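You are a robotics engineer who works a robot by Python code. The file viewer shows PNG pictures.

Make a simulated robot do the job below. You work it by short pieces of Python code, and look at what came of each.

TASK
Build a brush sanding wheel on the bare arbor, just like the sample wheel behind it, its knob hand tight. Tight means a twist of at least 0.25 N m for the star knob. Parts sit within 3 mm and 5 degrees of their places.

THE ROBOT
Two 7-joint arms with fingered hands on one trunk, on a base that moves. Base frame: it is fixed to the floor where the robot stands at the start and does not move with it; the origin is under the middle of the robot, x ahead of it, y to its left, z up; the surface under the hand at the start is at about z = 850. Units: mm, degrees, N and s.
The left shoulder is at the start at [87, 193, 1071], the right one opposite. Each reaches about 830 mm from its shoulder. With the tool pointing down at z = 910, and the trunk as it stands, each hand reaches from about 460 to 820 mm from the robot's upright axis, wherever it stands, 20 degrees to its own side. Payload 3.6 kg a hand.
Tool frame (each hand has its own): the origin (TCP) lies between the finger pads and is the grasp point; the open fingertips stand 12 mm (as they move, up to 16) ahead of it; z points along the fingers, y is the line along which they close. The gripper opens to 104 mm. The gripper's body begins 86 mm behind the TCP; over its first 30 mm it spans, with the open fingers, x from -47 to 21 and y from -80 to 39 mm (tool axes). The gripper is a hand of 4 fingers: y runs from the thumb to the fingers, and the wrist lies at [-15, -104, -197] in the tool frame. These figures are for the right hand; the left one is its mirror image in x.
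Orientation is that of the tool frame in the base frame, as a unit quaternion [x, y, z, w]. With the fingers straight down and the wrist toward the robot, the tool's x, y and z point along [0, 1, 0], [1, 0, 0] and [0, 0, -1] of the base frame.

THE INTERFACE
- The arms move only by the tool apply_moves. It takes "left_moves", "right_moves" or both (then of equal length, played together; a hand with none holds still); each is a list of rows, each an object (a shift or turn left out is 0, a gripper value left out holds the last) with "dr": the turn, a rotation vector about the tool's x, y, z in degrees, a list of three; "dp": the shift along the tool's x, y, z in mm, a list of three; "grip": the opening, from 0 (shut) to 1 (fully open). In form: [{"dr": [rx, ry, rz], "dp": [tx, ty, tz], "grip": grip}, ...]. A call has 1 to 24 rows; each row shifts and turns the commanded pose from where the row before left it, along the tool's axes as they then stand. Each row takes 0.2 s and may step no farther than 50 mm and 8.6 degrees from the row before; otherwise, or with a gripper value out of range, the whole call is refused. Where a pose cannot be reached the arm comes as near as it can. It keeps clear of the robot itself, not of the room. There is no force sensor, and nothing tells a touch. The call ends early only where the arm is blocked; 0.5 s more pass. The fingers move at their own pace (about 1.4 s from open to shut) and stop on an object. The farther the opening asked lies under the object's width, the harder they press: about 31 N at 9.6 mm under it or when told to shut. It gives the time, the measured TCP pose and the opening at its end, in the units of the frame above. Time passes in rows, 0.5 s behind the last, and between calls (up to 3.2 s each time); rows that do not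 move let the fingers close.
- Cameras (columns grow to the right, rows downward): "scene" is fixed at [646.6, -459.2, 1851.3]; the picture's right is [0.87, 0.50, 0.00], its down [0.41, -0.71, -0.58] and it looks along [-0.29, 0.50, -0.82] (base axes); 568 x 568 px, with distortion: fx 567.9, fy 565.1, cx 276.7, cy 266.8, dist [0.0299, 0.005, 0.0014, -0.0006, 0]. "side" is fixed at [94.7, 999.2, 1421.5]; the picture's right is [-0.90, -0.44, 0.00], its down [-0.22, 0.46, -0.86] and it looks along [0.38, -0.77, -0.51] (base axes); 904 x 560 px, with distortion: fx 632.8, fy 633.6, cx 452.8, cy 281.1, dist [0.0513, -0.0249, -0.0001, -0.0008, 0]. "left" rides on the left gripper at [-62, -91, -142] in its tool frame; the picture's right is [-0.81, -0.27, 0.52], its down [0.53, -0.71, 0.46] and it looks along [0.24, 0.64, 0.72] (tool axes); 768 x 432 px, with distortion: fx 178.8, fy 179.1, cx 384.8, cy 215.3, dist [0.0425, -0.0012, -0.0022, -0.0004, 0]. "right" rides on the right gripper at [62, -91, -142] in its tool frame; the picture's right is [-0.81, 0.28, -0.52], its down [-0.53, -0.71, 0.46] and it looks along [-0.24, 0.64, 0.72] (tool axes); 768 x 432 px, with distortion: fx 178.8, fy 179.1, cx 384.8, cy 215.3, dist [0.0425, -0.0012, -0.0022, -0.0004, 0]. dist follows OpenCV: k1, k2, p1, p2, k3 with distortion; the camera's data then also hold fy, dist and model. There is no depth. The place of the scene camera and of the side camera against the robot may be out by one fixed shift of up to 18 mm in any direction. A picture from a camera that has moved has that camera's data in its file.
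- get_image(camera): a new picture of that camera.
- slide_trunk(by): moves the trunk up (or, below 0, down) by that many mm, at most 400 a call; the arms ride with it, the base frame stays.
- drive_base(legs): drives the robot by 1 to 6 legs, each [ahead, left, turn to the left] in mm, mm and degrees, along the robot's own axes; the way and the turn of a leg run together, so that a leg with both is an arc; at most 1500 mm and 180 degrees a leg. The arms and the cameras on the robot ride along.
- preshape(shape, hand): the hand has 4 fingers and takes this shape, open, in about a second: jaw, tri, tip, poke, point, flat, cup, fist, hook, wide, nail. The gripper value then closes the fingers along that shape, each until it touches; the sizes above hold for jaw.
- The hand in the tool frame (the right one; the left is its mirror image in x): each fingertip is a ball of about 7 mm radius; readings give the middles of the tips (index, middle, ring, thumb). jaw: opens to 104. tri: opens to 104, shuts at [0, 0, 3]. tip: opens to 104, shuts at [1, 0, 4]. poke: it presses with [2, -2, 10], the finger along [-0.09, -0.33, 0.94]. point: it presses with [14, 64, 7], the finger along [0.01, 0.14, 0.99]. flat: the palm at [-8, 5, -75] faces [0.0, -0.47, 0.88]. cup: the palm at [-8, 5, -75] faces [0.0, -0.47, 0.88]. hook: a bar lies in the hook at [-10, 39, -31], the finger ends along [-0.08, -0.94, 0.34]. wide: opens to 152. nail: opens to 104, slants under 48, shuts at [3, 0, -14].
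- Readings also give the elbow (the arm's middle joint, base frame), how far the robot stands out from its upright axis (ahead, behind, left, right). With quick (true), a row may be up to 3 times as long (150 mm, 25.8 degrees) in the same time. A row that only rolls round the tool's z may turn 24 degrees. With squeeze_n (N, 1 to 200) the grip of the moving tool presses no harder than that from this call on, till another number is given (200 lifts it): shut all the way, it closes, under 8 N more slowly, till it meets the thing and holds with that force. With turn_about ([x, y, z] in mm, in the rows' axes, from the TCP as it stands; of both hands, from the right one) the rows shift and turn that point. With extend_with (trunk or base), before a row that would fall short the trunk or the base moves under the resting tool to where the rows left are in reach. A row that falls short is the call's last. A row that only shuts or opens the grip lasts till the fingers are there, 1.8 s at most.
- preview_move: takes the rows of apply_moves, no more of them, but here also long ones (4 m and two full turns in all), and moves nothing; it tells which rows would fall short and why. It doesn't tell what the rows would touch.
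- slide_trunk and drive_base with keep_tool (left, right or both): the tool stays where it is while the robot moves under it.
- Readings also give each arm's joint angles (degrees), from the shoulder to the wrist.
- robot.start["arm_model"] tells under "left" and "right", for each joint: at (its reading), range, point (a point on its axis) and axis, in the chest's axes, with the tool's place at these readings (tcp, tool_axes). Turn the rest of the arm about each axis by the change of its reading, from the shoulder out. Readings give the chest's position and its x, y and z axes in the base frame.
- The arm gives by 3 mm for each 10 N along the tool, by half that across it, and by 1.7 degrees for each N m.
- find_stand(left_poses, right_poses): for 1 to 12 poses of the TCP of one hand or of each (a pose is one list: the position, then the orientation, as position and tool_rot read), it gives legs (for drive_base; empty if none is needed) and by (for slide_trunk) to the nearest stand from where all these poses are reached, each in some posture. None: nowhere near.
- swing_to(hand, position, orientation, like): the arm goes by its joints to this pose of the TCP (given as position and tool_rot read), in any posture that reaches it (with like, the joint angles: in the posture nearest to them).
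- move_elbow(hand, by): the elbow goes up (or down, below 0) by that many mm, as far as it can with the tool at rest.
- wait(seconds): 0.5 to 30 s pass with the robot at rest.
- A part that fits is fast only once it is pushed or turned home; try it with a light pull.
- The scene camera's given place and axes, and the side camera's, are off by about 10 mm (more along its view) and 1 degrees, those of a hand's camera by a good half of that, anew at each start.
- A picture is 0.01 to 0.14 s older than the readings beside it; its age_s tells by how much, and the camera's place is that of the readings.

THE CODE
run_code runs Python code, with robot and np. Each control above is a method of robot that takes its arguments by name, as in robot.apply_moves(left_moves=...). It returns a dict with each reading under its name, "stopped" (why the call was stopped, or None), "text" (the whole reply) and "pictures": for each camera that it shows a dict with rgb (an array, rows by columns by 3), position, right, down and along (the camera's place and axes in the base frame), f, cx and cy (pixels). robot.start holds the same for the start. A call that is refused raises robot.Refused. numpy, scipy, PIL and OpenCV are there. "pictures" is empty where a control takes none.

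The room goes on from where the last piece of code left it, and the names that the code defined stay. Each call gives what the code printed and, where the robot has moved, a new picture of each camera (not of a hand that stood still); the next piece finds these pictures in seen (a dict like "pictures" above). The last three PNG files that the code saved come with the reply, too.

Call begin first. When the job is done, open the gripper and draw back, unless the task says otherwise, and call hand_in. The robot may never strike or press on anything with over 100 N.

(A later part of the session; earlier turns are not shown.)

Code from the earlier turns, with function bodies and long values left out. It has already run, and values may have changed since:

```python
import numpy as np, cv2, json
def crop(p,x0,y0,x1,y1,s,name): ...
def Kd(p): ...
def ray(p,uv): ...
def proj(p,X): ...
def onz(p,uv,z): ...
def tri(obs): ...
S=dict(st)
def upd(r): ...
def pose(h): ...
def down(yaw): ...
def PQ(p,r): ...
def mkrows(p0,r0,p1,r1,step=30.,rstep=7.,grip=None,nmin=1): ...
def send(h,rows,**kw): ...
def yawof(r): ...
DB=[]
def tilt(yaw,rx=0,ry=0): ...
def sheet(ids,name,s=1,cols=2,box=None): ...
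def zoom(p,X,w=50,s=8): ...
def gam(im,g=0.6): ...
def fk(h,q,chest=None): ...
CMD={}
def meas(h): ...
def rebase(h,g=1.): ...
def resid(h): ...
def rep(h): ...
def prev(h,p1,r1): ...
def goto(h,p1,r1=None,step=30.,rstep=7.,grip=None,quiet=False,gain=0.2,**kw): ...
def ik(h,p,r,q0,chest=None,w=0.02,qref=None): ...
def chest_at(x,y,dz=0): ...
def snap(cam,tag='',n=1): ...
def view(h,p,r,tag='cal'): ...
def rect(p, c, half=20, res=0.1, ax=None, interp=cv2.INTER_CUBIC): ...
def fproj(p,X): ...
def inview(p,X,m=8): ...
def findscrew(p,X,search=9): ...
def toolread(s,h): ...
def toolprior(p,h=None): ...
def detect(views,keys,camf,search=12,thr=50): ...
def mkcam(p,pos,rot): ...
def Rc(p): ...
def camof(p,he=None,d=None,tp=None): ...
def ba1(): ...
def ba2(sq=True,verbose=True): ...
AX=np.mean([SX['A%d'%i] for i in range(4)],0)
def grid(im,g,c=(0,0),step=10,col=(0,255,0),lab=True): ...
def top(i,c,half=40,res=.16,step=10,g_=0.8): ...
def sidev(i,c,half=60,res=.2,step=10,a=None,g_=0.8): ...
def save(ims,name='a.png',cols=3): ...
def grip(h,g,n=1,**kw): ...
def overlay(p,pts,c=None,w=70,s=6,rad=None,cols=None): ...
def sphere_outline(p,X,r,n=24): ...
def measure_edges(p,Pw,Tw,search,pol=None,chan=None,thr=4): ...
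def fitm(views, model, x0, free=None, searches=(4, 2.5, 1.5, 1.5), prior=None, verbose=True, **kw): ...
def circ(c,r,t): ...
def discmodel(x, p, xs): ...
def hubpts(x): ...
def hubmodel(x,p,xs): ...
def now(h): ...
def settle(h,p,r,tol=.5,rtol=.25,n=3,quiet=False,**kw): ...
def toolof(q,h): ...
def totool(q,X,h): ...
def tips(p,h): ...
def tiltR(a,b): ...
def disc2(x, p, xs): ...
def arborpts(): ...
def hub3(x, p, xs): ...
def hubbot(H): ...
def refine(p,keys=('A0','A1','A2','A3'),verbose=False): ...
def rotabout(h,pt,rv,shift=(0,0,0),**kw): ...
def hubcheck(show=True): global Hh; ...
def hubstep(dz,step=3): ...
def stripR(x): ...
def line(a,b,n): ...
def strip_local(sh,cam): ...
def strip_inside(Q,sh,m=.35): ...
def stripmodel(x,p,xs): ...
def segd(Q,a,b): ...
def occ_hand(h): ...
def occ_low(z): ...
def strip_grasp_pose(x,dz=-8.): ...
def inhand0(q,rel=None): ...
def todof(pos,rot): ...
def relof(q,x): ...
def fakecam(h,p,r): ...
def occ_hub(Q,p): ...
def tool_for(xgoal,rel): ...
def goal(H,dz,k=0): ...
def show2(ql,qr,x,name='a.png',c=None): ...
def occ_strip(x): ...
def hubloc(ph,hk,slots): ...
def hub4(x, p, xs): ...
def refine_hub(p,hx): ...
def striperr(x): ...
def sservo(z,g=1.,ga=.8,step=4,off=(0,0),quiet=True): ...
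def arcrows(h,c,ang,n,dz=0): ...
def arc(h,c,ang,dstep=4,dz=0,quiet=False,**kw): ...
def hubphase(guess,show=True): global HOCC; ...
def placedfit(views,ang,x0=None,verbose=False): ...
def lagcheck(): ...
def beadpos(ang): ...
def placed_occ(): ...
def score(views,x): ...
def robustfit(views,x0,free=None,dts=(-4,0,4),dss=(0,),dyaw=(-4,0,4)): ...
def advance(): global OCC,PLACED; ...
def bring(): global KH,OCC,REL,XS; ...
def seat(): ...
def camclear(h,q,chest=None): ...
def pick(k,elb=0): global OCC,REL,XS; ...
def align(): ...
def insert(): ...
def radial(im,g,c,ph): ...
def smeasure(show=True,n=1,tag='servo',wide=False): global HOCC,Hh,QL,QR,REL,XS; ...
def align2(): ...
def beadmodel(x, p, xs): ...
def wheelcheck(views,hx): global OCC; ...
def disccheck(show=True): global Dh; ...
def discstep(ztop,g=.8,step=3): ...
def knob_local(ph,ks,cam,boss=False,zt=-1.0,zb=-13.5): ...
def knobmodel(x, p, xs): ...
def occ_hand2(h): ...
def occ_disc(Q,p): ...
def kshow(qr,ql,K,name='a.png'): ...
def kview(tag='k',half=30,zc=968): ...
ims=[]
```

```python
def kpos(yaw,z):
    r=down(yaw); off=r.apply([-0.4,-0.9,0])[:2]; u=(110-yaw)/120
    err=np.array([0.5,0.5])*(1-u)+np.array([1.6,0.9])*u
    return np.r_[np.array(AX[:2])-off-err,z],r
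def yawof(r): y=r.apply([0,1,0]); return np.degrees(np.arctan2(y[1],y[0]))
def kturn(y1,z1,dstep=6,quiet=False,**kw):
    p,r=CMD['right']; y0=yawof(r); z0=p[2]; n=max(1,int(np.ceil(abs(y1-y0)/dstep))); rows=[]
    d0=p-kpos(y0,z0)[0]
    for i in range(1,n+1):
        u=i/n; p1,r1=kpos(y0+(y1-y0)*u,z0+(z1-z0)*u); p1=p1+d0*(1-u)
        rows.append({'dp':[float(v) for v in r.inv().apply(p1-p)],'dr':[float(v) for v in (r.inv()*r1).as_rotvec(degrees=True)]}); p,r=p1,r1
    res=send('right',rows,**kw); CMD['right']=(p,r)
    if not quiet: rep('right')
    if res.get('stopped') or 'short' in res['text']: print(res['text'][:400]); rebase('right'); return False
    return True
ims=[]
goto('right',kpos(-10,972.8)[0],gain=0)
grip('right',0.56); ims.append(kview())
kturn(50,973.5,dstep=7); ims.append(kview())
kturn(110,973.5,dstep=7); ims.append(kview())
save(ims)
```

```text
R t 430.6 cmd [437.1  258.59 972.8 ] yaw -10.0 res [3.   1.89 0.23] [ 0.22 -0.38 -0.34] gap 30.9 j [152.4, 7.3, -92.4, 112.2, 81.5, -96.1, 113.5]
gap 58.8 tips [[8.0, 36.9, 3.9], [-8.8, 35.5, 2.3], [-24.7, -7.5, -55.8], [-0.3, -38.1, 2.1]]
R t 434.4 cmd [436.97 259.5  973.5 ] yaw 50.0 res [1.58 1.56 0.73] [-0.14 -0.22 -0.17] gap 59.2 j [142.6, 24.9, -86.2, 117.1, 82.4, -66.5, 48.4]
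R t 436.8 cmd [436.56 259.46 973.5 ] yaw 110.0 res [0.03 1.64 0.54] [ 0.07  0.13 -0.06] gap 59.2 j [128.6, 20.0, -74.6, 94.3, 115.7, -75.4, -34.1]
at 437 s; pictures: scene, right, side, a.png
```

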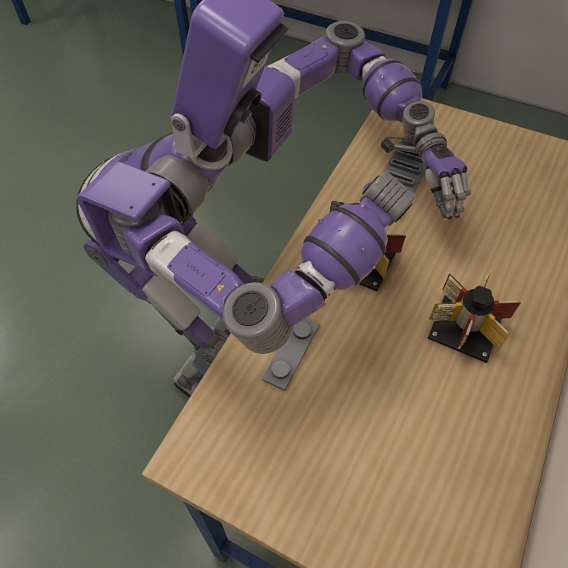

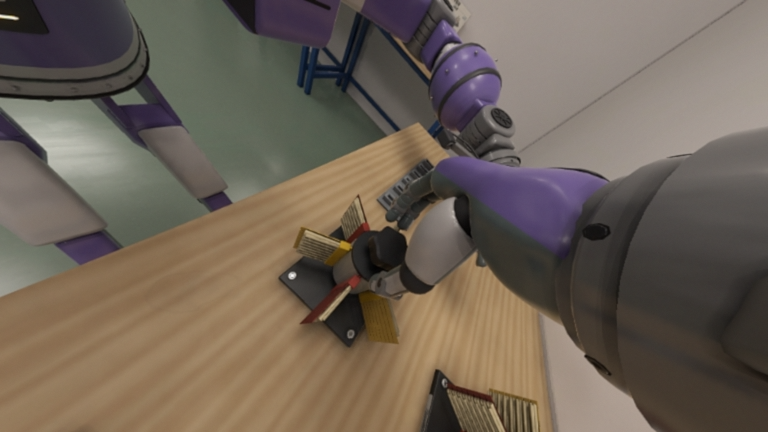

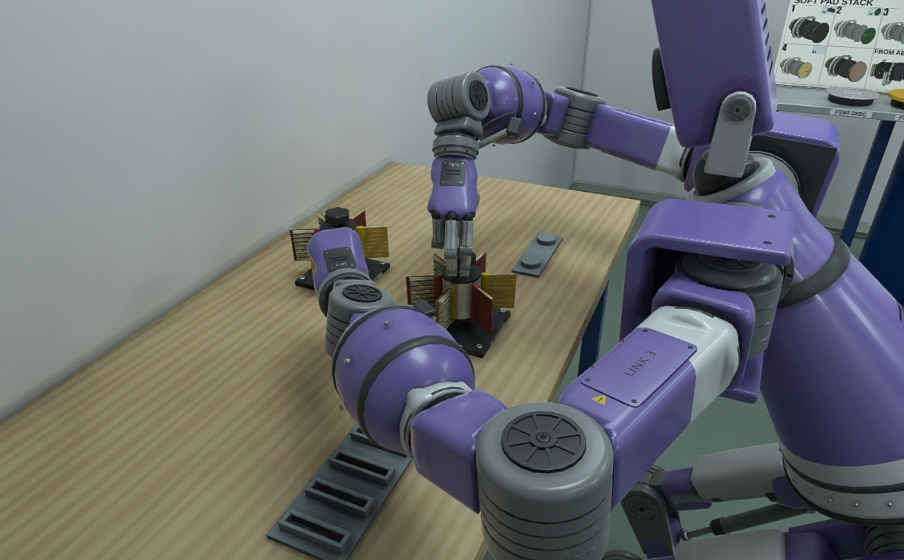

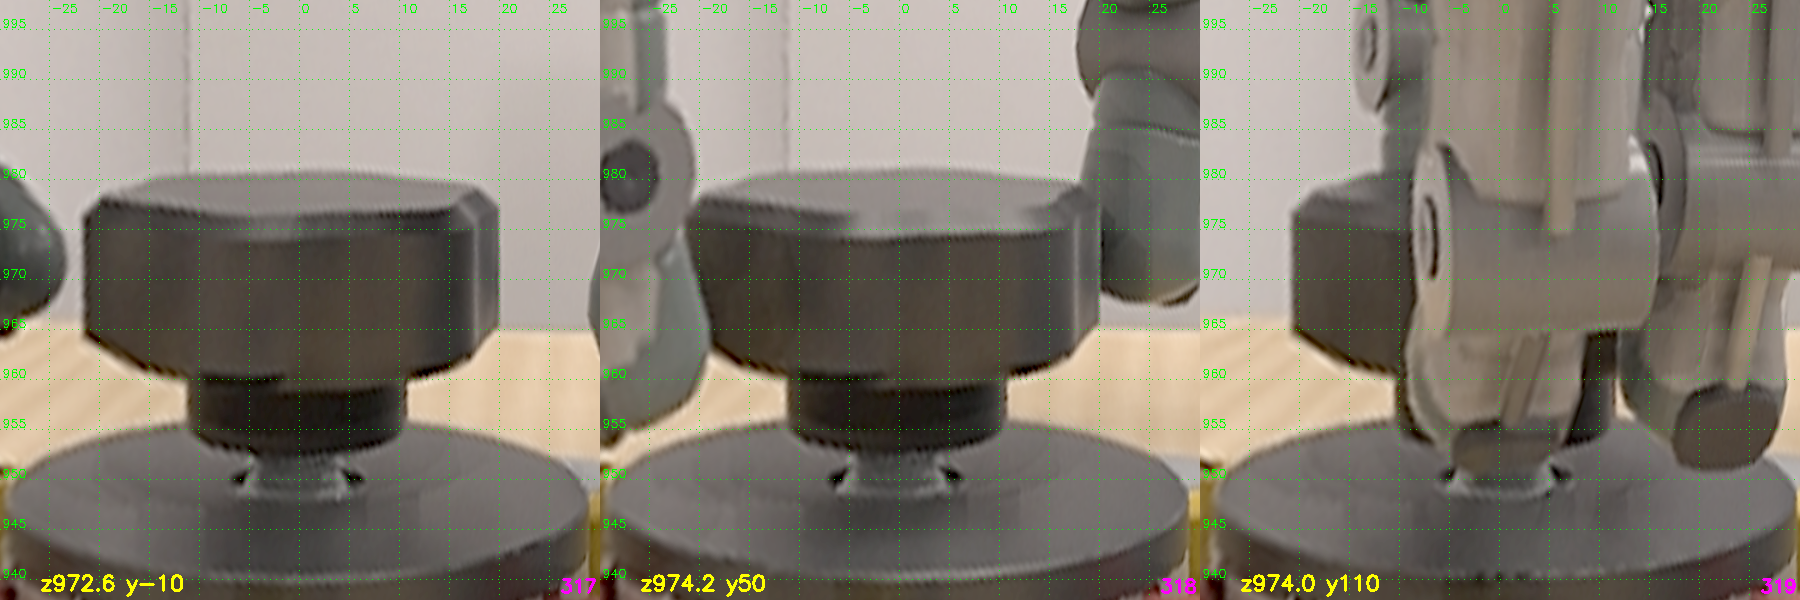

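```python
def kpos(yaw,z):
    r=down(yaw); off=r.apply([-0.4,-0.9,0])[:2]; u=(110-yaw)/120
    err=np.array([0.2,1.3])*(1-u)+np.array([2.1,1.3])*u
    return np.r_[np.array(AX[:2])-off-err,z],r
from scipy.ndimage import gaussian_filter1d
def kmeas(i=-1):
    q=camof(DB[i]); c=np.array([AX[0],AX[1],968.]); d=c-q['position'];d[2]=0;d/=np.linalg.norm(d);a=np.array([d[1],-d[0],0])
    im,g=rect(q,c,30,.1,(a,np.array([0,0,1.]))); L=im.astype(float).mean(2); zz=968-g
    def edge(a0,a1,z0,z1,sg):
        pr=L[:,(g>a0)&(g<a1)].mean(1); dd=gaussian_filter1d(pr,4,order=1)*sg; dd[(zz<z0)|(zz>z1)]=0; k=dd.argmax(); w=dd[k-5:k+6].clip(0)**2; return (zz[k-5:k+6]*w).sum()/w.sum()
    topz=edge(-6,6,970,985,-1); dz=(edge(-22,-19,951,958,-1)+edge(19,22,951,958,-1))/2
    bz=edge(-2,2,944,955,1)
    return topz,dz,bz
KL=[]
print(kmeas(317),kmeas(318))
def cycle(z,sq=15,dz=-0.45):
    if abs(yawof(CMD['right'][1])-110)>1: kturn(110,z,dstep=7,quiet=True)
    else: goto('right',kpos(110,z)[0],gain=0,quiet=True)
    send('right',[{'grip':0.}],squeeze_n=sq); rep('right')
    ok=kturn(-10,z+dz-0.3,dstep=6)
    send('right',[{'grip':0.56}])
    im=kview(); m=kmeas(); KL.append((DB[-1]['id'],)+m); print('   knob top %.2f disc %.2f boss %.2f  top-disc %.2f'%(m+(m[0]-m[1],)))
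    return im,ok
ims=[]
z=973.0
for k in range(3):
    im,ok=cycle(z); ims.append(im); z-=0.4
    if not ok: break
save(ims)
```

```text
(np.float64(980.8421377745588), np.float64(954.0716271686349), np.float64(952.2684265069389)) (np.float64(974.4260865591926), np.float64(954.3418595607504), np.float64(952.5682271905742))
R t 439.3 cmd [436.86 258.66 973.  ] yaw 110.0 res [0.23 1.52 0.64] [ 0.02 -0.04 -0.04] gap 32.7 j [128.6, 20.2, -74.6, 94.5, 115.6, -75.4, -34.2]
R t 443.8 cmd [436.6  258.19 972.25] yaw -10.0 res [1.4  0.99 0.55] [ 0.08 -0.37  0.2 ] gap 33.7 j [153.1, 7.4, -93.1, 112.6, 81.9, -95.1, 113.4]
   knob top 980.82 disc 954.57 boss 952.17  top-disc 26.25
R t 450.8 cmd [436.86 258.66 972.6 ] yaw 110.0 res [1.52 1.29 0.3 ] [ 0.26 -0.12 -0.11] gap 33.5 j [127.8, 20.4, -74.8, 94.7, 115.2, -74.9, -34.4]
R t 455.3 cmd [436.6  258.19 971.85] yaw -10.0 res [2.07 1.46 0.77] [-0.01 -0.5  -0.35] gap 30.7 j [150.7, 7.2, -92.4, 112.7, 80.3, -96.7, 114.0]
   knob top 980.38 disc 954.55 boss 951.73  top-disc 25.83
R t 462.3 cmd [436.86 258.66 972.2 ] yaw 110.0 res [-0.62  2.    1.4 ] [ 0.04 -0.1   0.01] gap 31.4 j [128.1, 20.4, -75.6, 94.8, 115.5, -74.4, -34.6]
R t 466.7 cmd [436.6  258.19 971.45] yaw -10.0 res [1.61 2.25 1.61] [ 0.31 -0.39 -0.06] gap 31.2 j [152.1, 7.4, -93.8, 112.9, 81.0, -94.6, 114.2]
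   knob top 979.83 disc 954.44 boss 951.11  top-disc 25.39
at 468 s; pictures: scene, right, side, a.png
```

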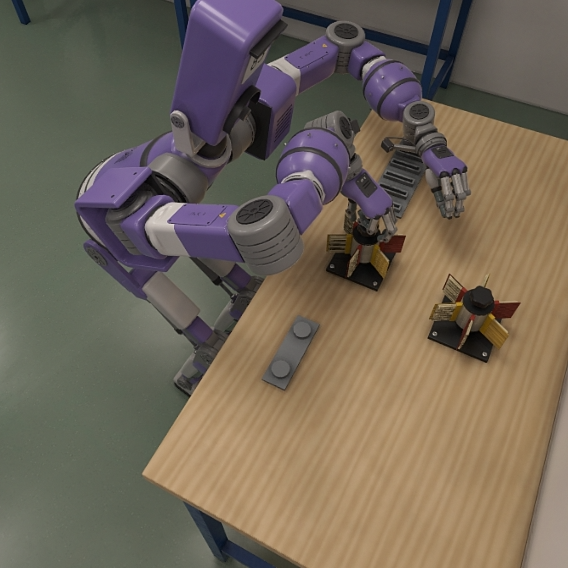

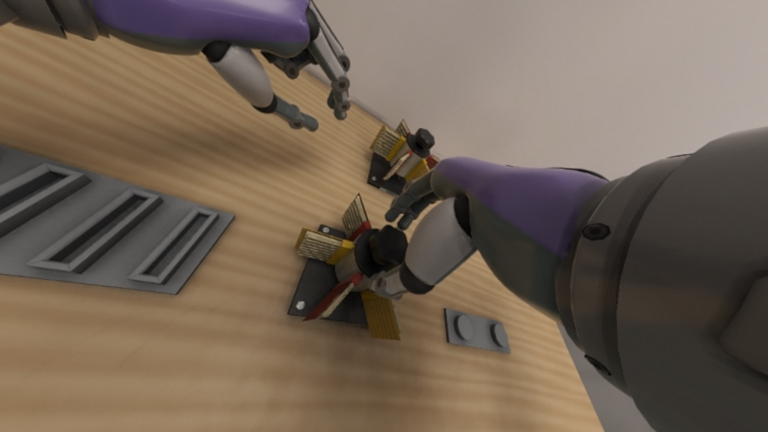

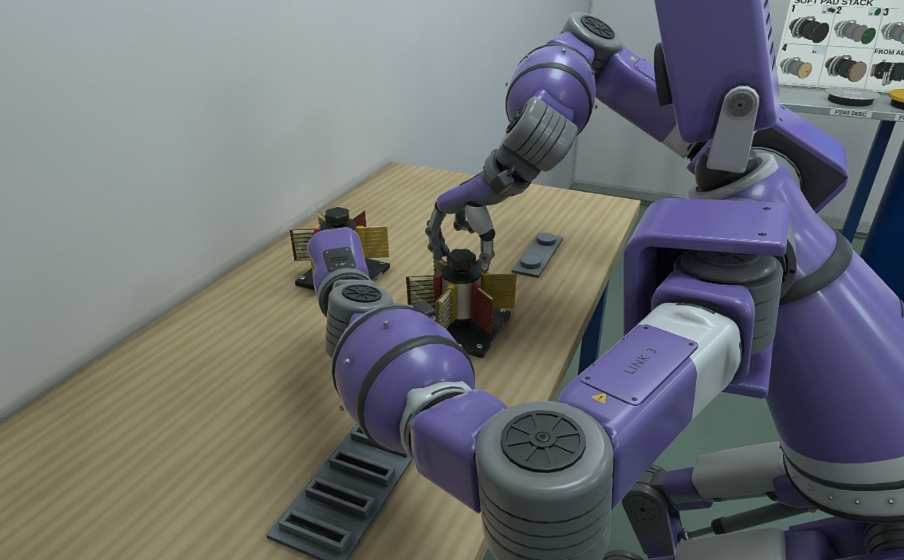

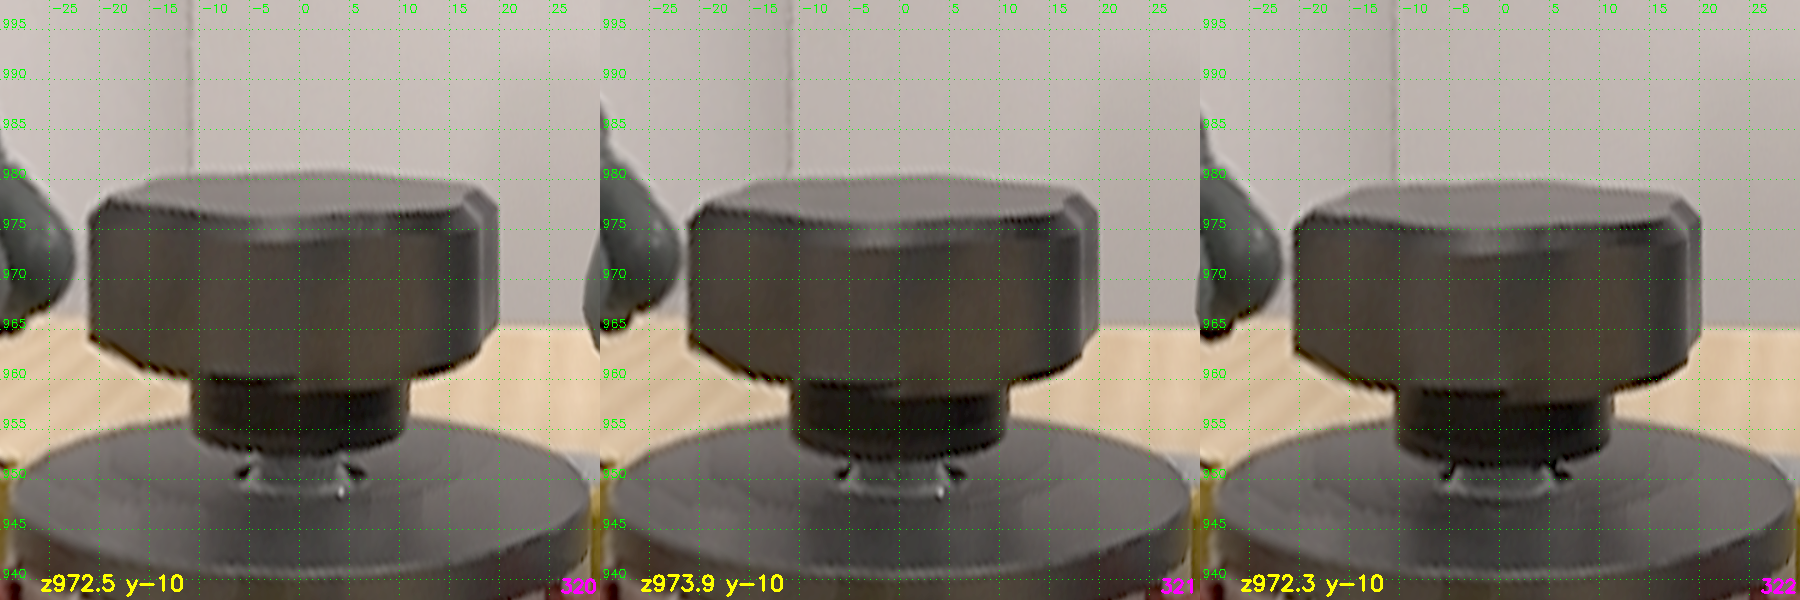

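```python
ims=[]
z=971.7
for k in range(6):
    im,ok=cycle(z); ims.append(im); z-=0.45
    if not ok: break
    if KL[-2][1]-KL[-2][2]-(KL[-1][1]-KL[-1][2])<0.2: print('small advance'); break
save(ims)
```

```text
R t 473.6 cmd [436.86 258.66 971.7 ] yaw 110.0 res [0.11 1.84 1.1 ] [0.1  0.26 0.03] gap 32.7 j [129.2, 20.3, -76.0, 94.2, 116.7, -74.4, -34.9]
R t 478.1 cmd [436.6  258.19 970.95] yaw -10.0 res [2.04 1.23 2.01] [ 0.33 -0.51 -0.21] gap 29.8 j [153.3, 7.4, -94.4, 112.8, 81.8, -93.8, 114.3]
   knob top 978.83 disc 953.87 boss 949.97  top-disc 24.97
R t 484.9 cmd [436.86 258.66 971.25] yaw 110.0 res [1.11 0.67 1.96] [ 0.16 -0.17  0.04] gap 32.9 j [128.1, 20.7, -76.4, 94.9, 115.8, -73.7, -35.2]
R t 489.3 cmd [436.6  258.19 970.5 ] yaw -10.0 res [2.   1.38 2.17] [ 0.14 -0.53  0.22] gap 30.8 j [151.1, 7.3, -93.7, 113.1, 80.2, -95.0, 114.1]
   knob top 978.93 disc 954.46 boss 950.03  top-disc 24.47
R t 496.4 cmd [436.86 258.66 970.8 ] yaw 110.0 res [-0.59  2.08  3.06] [0.08 0.22 0.06] gap 33.0 j [127.6, 20.6, -76.6, 94.8, 115.8, -73.6, -35.3]
R t 500.9 cmd [436.6  258.19 970.05] yaw -10.0 res [1.68 2.36 3.45] [ 0.13 -0.32 -0.04] gap 30.5 j [153.3, 7.0, -95.3, 112.7, 81.9, -93.0, 114.4]
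   knob top 978.62 disc 954.55 boss 949.48  top-disc 24.07
R t 508.0 cmd [436.86 258.66 970.35] yaw 110.0 res [0.29 1.91 2.76] [ 0.28 -0.11  0.17] gap 33.1 j [128.6, 20.8, -77.1, 94.8, 116.4, -73.1, -35.6]
R t 512.4 cmd [436.6  258.19 969.6 ] yaw -10.0 res [2.33 1.52 4.33] [ 0.08 -0.31  0.5 ] gap 31.9 j [152.1, 7.4, -94.3, 113.0, 80.9, -94.0, 113.8]
   knob top 978.13 disc 954.50 boss 949.19  top-disc 23.63
R t 519.6 cmd [436.86 258.66 969.9 ] yaw 110.0 res [-0.45  1.02  2.98] [ 0.12 -0.38  0.26] gap 31.9 j [129.0, 20.7, -76.7, 95.1, 116.3, -73.6, -35.1]
R t 524.1 cmd [436.6  258.19 969.15] yaw -10.0 res [1.04 2.85 4.41] [ 0.05 -0.37  0.06] gap 28.4 j [152.6, 7.1, -94.9, 112.9, 81.4, -93.6, 114.4]
   knob top 977.75 disc 954.55 boss 948.89  top-disc 23.19
R t 531.2 cmd [436.86 258.66 969.45] yaw 110.0 res [0.36 1.73 3.41] [ 0.18 -0.33  0.34] gap 33.0 j [128.8, 20.8, -77.6, 94.9, 116.5, -72.8, -35.9]
R t 535.6 cmd [436.6  258.19 968.7 ] yaw -10.0 res [ 1.11 -0.23  4.12] [ 0.32 -0.47  0.39] gap 29.8 j [150.4, 7.8, -93.5, 113.7, 79.5, -95.1, 114.2]
   knob top 976.92 disc 954.18 boss 947.75  top-disc 22.74
at 537 s; pictures: scene, side, a.png
```

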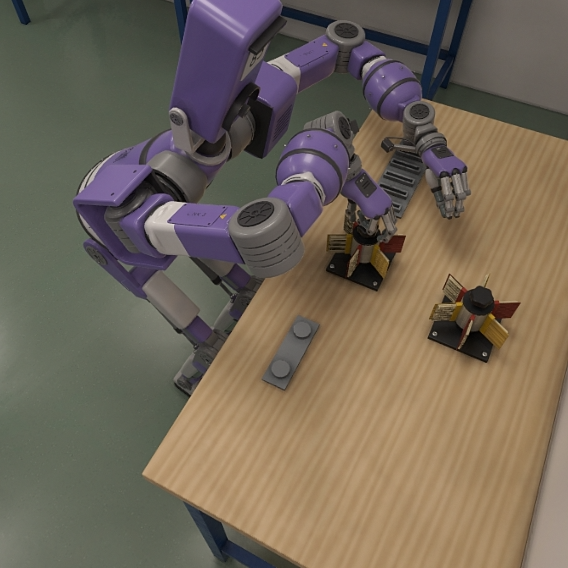

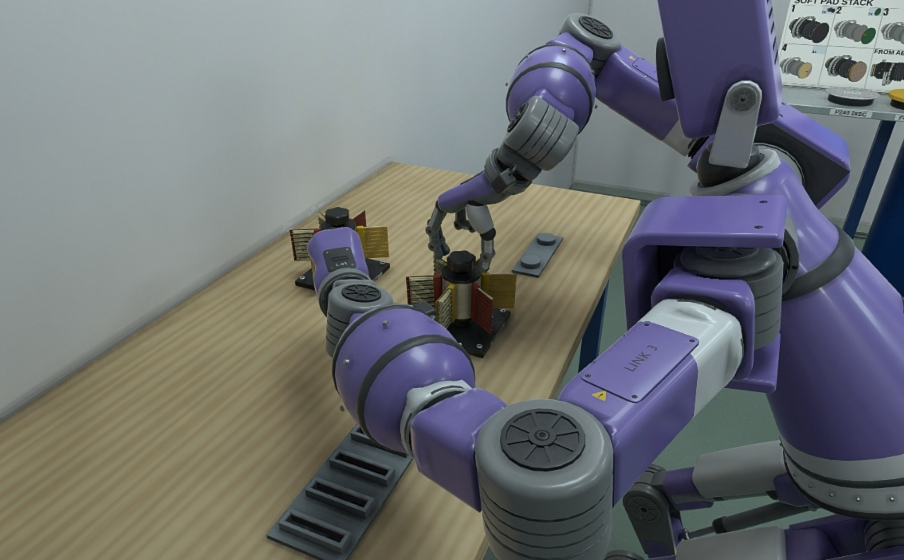

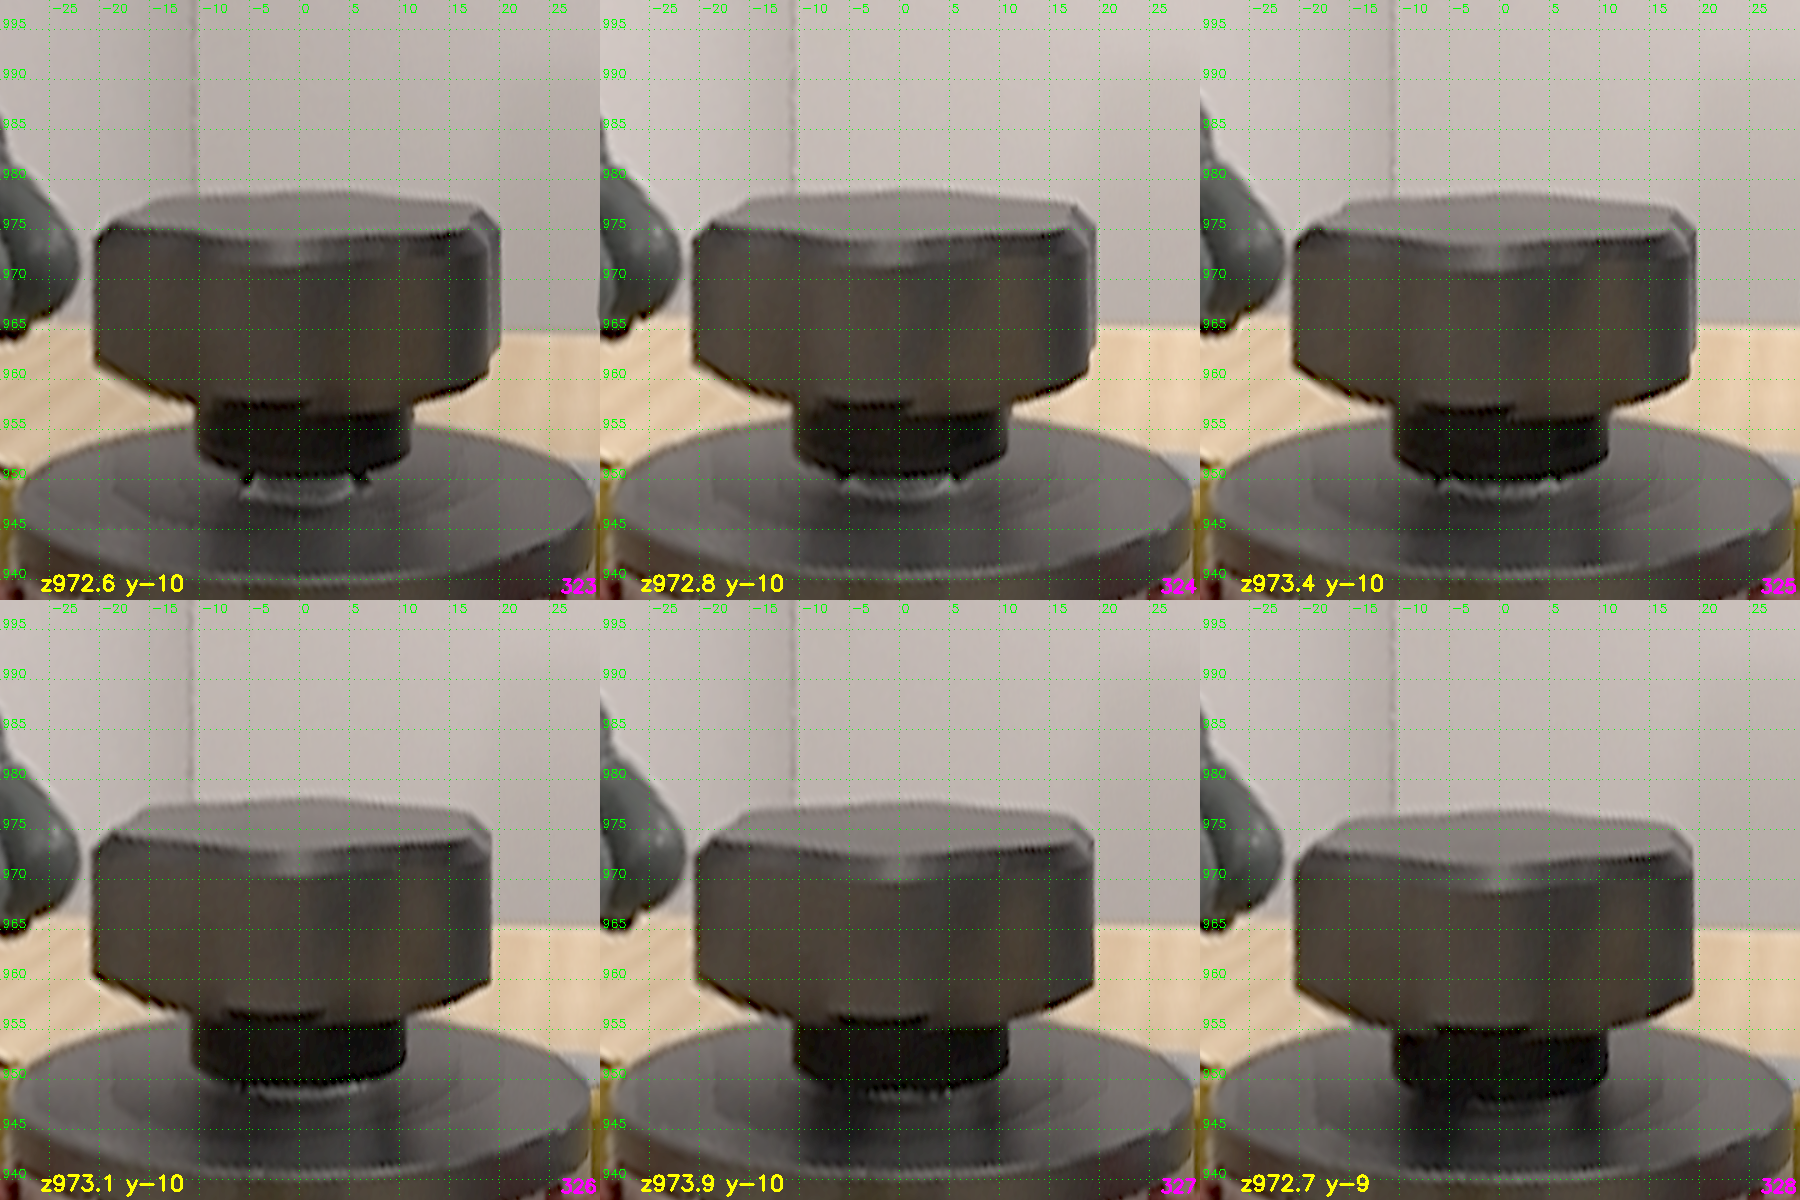

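```python
def rebz():
    p,r=CMD['right']; t,_=now('right'); p=p.copy(); p[2]=t[2]; CMD['right']=(p,r)
rebz(); rep('right')
def cycle(z,sq=15,dz=-0.45,y0=116,y1=-4):
    rebz(); kturn(y0,z,dstep=7,quiet=True)
    send('right',[{'grip':0.}],squeeze_n=sq); rep('right'); print('   tips',S['right_fingertips'])
    ok=kturn(y1,z+dz,dstep=6)
    send('right',[{'grip':0.56}])
    im=kview(); m=kmeas(); KL.append((DB[-1]['id'],)+m); print('   knob top %.2f disc %.2f boss %.2f  top-disc %.2f'%(m+(m[0]-m[1],)))
    return im,ok
ims=[]
z=970.5
for k in range(2):
    im,ok=cycle(z); ims.append(im); z-=0.45
    if not ok: break
    if KL[-2][1]-KL[-2][2]-(KL[-1][1]-KL[-1][2])<0.3: print('small advance'); break
save(ims)
```

```text
R t 537.2 cmd [436.6  258.19 972.71] yaw -10.0 res [-0.37  0.14  0.  ] [ 0.29 -0.23  0.53] gap 58.5 j [150.3, 7.7, -93.3, 113.5, 79.8, -95.2, 113.9]
R t 542.9 cmd [436.88 258.59 970.5 ] yaw 116.0 res [1.54 0.58 1.22] [ 0.34 -0.17  0.23] gap 32.7 j [126.6, 19.1, -75.7, 91.9, 117.6, -77.0, -42.4]
   tips [[8.4, 22.3, 3.4], [-8.2, 23.4, 4.0], [-24.8, -6.1, -58.4], [1.0, -25.7, 2.6]]
R t 547.5 cmd [436.66 258.29 970.05] yaw -4.0 res [2.1  2.11 2.01] [ 0.12 -0.18  0.52] gap 31.6 j [150.7, 9.4, -94.2, 115.0, 78.5, -91.1, 109.0]
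   knob top 976.96 disc 954.70 boss 944.27  top-disc 22.26
R t 554.3 cmd [436.88 258.59 970.05] yaw 116.0 res [-0.34  1.73  0.91] [-0.05 -0.27  0.34] gap 32.9 j [128.4, 19.0, -76.5, 91.9, 118.7, -76.8, -42.2]
   tips [[9.7, 21.1, 3.9], [-9.3, 22.3, 4.0], [-24.7, -7.0, -58.1], [1.1, -24.9, 3.6]]
R t 559.0 cmd [436.66 258.29 969.6 ] yaw -4.0 res [1.11 1.02 1.99] [ 0.27 -0.34  0.79] gap 30.8 j [150.5, 9.7, -93.5, 115.3, 78.2, -91.6, 108.7]
   knob top 976.66 disc 954.81 boss 944.27  top-disc 21.85
at 561 s; pictures: scene, right, side, a.png
```

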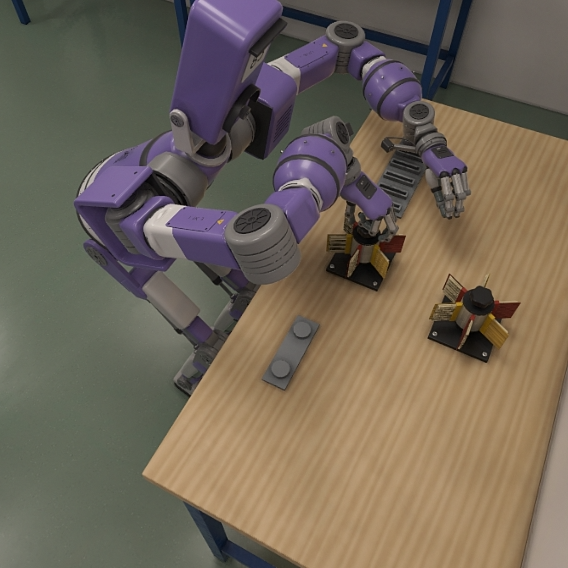

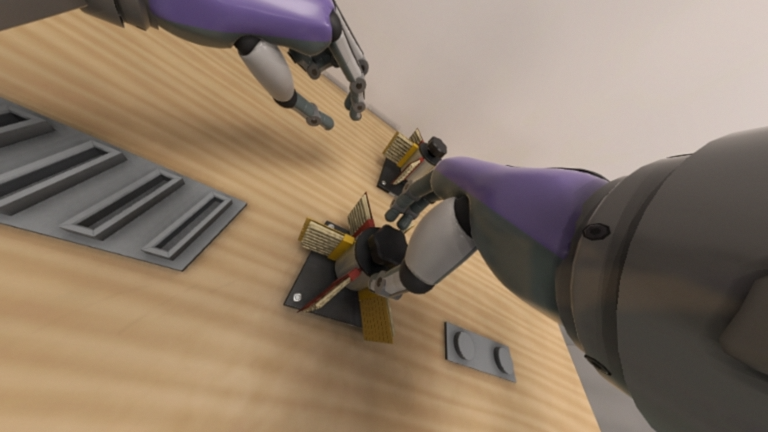

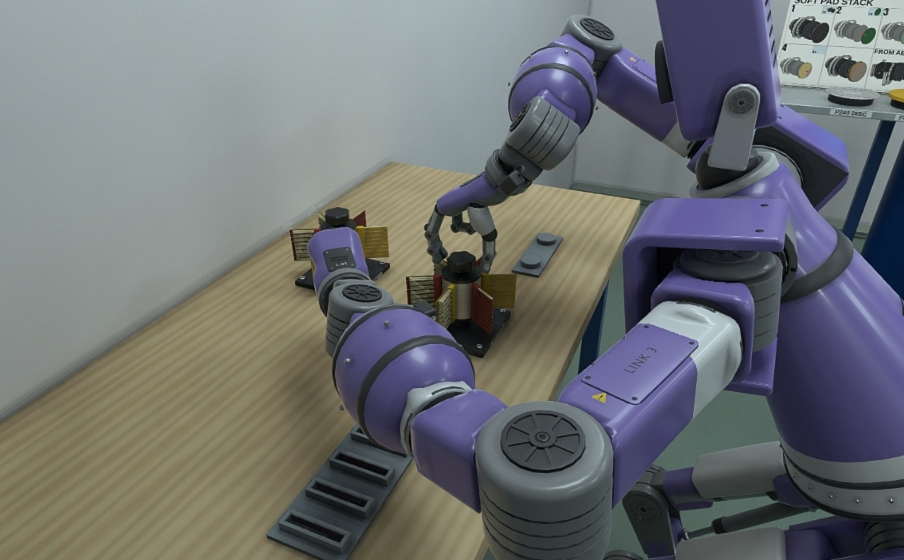

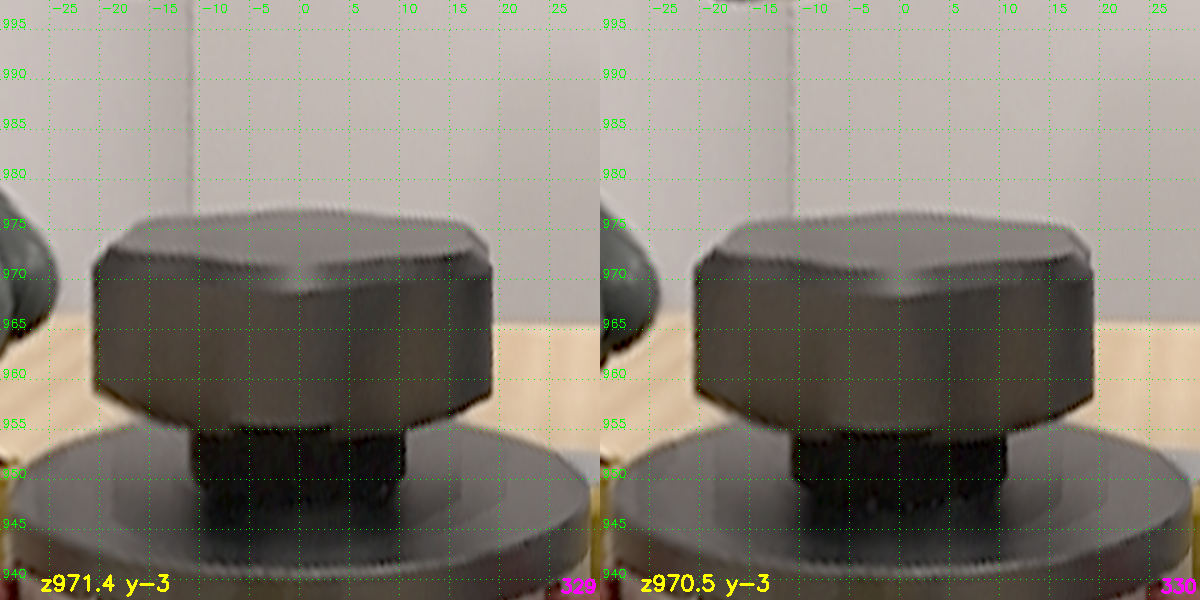

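```python
def kphase(ph0,ztop,both=False):
    pr=snap('right','kp',2); q=camof(pr); t,r=toolof(q,'right'); best=None
    for d in(-8,0,8):
        x0=np.array([AX[0],AX[1],ztop,ph0+d,0,0.]); xr=x0.copy()
        x=fitm([q],knobmodel,x0,free=[0,1,3],searches=(2,1.3,1.),verbose=False,prior=lambda y:(y-xr)[:2]*.5)
        m=knobmodel(x,q,x); e,n,ok,b=measure_edges(q,m[0],m[1],1.); res=np.abs(((fproj(q,m[0])-e)*n).sum(1)); sc=(ok&(res<.35)).sum()/len(ok)
        if best is None or sc>best[0]: best=(sc,x)
    return best[1],best[0],q,yawof(r)
def rebr():
    p,r=CMD['right']; t,rr=now('right'); p=p.copy(); p[2]=t[2]; CMD['right']=(p,down(yawof(rr)))
x,sc,q,yw=kphase(38,974); print(x,sc,yw)
def pstroke(z,y0,y1,ph,sq=15,stepd=20,ztop=973.5,stop=9):
    rebr(); kturn(y0,z,dstep=7,quiet=True)
    x,sc,q,yw=kphase(ph,ztop); ph=x[3]; print('open: yaw %.1f phase %.1f sc %.2f'%(yw,ph,sc))
    send('right',[{'grip':0.}],squeeze_n=sq); ims=[]
    x,sc,q,yw=kphase(ph,ztop); ph=x[3]; rel0=ph-yw; print('shut: yaw %.1f phase %.1f sc %.2f gap %.1f'%(yw,ph,sc,S['right_finger_gap']),S['right_fingertips'],resid('right'))
    ims.append(overlay(q,knobmodel(x,q,x)[0],c=x[:3],w=40,s=5))
    y=y0
    while y>y1+.1:
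        yn=max(y1,y-stepd); ok=kturn(yn,CMD['right'][0][2]-(y-yn)*1.35/360,dstep=4,quiet=True)
        x,sc,q,yw=kphase(ph-(y-yn)+3,ztop); y=yn; ph=x[3]; dp,dr=resid('right')
        print('cmd %.0f yaw %.1f phase %.1f lag %.1f sc %.2f gap %.1f'%(y,yw,ph,ph-yw-rel0,sc,S['right_finger_gap']),dp,dr,S['right_fingertips'][:2],S['right_fingertips'][3])
        ims.append(overlay(q,knobmodel(x,q,x)[0],c=x[:3],w=40,s=5))
        if not ok or ph-yw-rel0>stop: break
    return ph,ims
ph,ims=pstroke(969.5,116,-4,x[3])
save(ims,cols=4)
```

```text
[437.21 260.27 974.    31.53   0.     0.  ] 0.6206896551724138 -3.200581417912201
open: yaw 116.1 phase 35.3 sc 0.75
shut: yaw 116.0 phase 35.5 sc 0.64 gap 31.0 [[9.3, 19.6, 4.3], [-9.3, 22.0, 3.5], [-24.8, -6.2, -56.8], [-0.3, -25.6, 3.0]] (array([-1.12,  1.68, -1.06]), array([ 0.06,  0.13, -0.02]))
cmd 96 yaw 96.0 phase 18.2 lag 2.6 sc 0.43 gap 30.4 [-2.14  2.27 -2.07] [ 0.21  0.07 -0.04] [[8.1, 20.6, 4.4], [-9.3, 22.0, 3.5]] [-1.3, -25.7, 2.9]
cmd 76 yaw 76.3 phase -3.2 lag 1.0 sc 0.68 gap 30.2 [ 0.32  1.65 -1.07] [ 0.19 -0.06  0.29] [[9.2, 20.3, 4.0], [-9.3, 22.0, 3.5]] [-0.1, -25.8, 2.8]
cmd 56 yaw 56.3 phase -21.6 lag 2.6 sc 0.57 gap 29.9 [ 0.45  2.46 -1.67] [ 0.55 -0.12  0.28] [[9.2, 20.3, 4.0], [-8.6, 23.4, 4.4]] [-0.9, -25.9, 1.8]
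cmd 36 yaw 36.2 phase -40.2 lag 4.0 sc 0.61 gap 29.8 [ 0.59  2.47 -1.19] [ 0.23 -0.14  0.21] [[9.2, 20.3, 4.0], [-8.6, 23.4, 4.4]] [-1.8, -24.1, 3.5]
cmd 16 yaw 16.4 phase -57.8 lag 6.2 sc 0.64 gap 29.8 [ 0.5   2.29 -1.47] [ 0.   -0.21  0.43] [[9.2, 20.3, 4.0], [-8.6, 23.4, 4.4]] [-0.9, -24.8, 2.9]
cmd -4 yaw -3.4 phase -76.6 lag 7.2 sc 0.59 gap 29.6 [ 1.34  2.04 -2.02] [ 0.16 -0.45  0.62] [[8.9, 21.0, 4.1], [-8.6, 23.4, 4.4]] [-0.8, -24.4, 3.0]
at 575 s; pictures: scene, right, side, a.png
```

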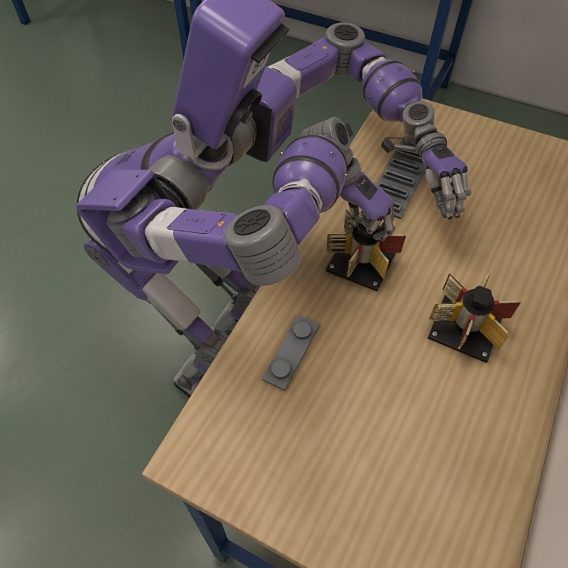

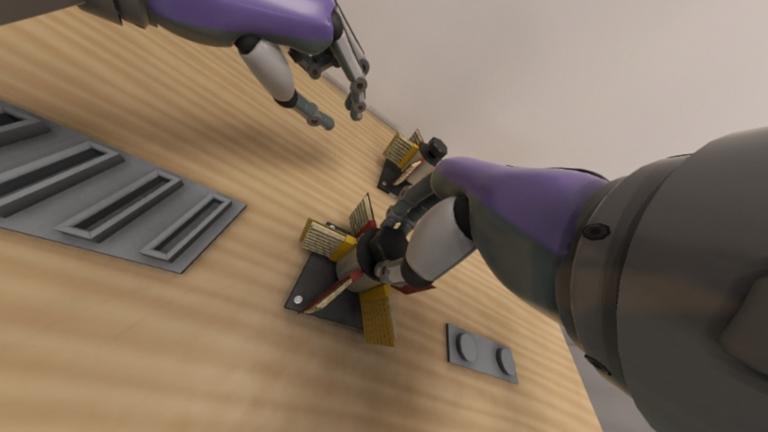

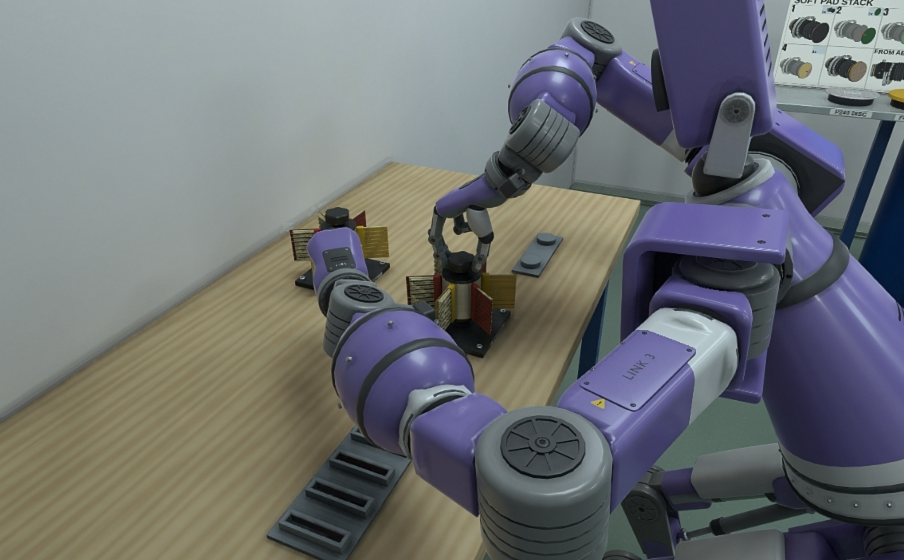

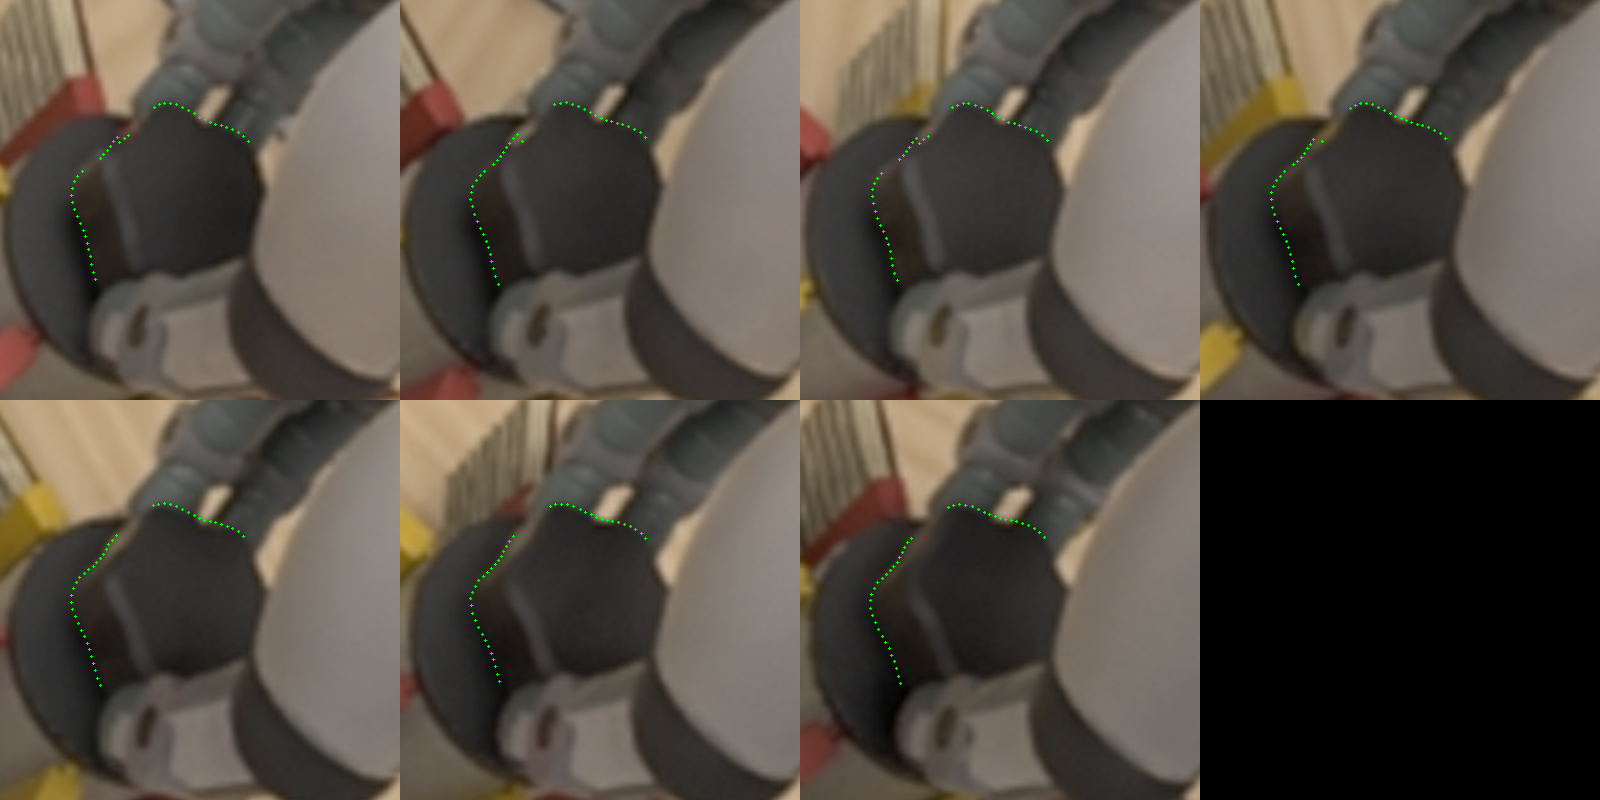

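```python
send('right',[{'grip':0.56}]); im=kview(); m=kmeas(); print('top-disc %.2f'%(m[0]-m[1])); rep('right')
x,sc,q,yw=kphase(ph,973.5); print(x,sc,yw)
ph,ims=pstroke(970,122,2,x[3],sq=15,ztop=973)
save(ims,cols=4); save([im],'b.png')
```

```text
top-disc 21.70
R t 576.9 cmd [436.66 258.29 969.05] yaw -4.0 res [-0.33  1.37 -2.61] [ 0.1  -0.07 -0.01] gap 57.2 j [151.9, 9.4, -93.1, 115.0, 79.6, -92.2, 109.2]
[437.32 260.78 973.5  -76.16   0.     0.  ] 0.5833333333333334 -4.000844053234087
open: yaw 122.0 phase -72.4 sc 0.78
shut: yaw 121.8 phase -72.4 sc 0.65 gap 34.2 [[7.8, 22.0, 4.2], [-9.2, 22.8, 3.5], [-25.1, -7.0, -56.3], [-0.5, -26.2, 2.8]] (array([-0.25,  0.81,  1.31]), array([ 0.1 ,  0.16, -0.27]))
cmd 102 yaw 102.5 phase -76.1 lag 15.5 sc 0.65 gap 30.6 [-0.81  0.46  1.19] [ 0.21 -0.08  0.54] [[9.2, 21.6, 4.4], [-8.9, 21.8, 3.7]] [-4.9, -24.8, 1.7]
at 584 s; pictures: scene, right, side, a.png, b.png
```

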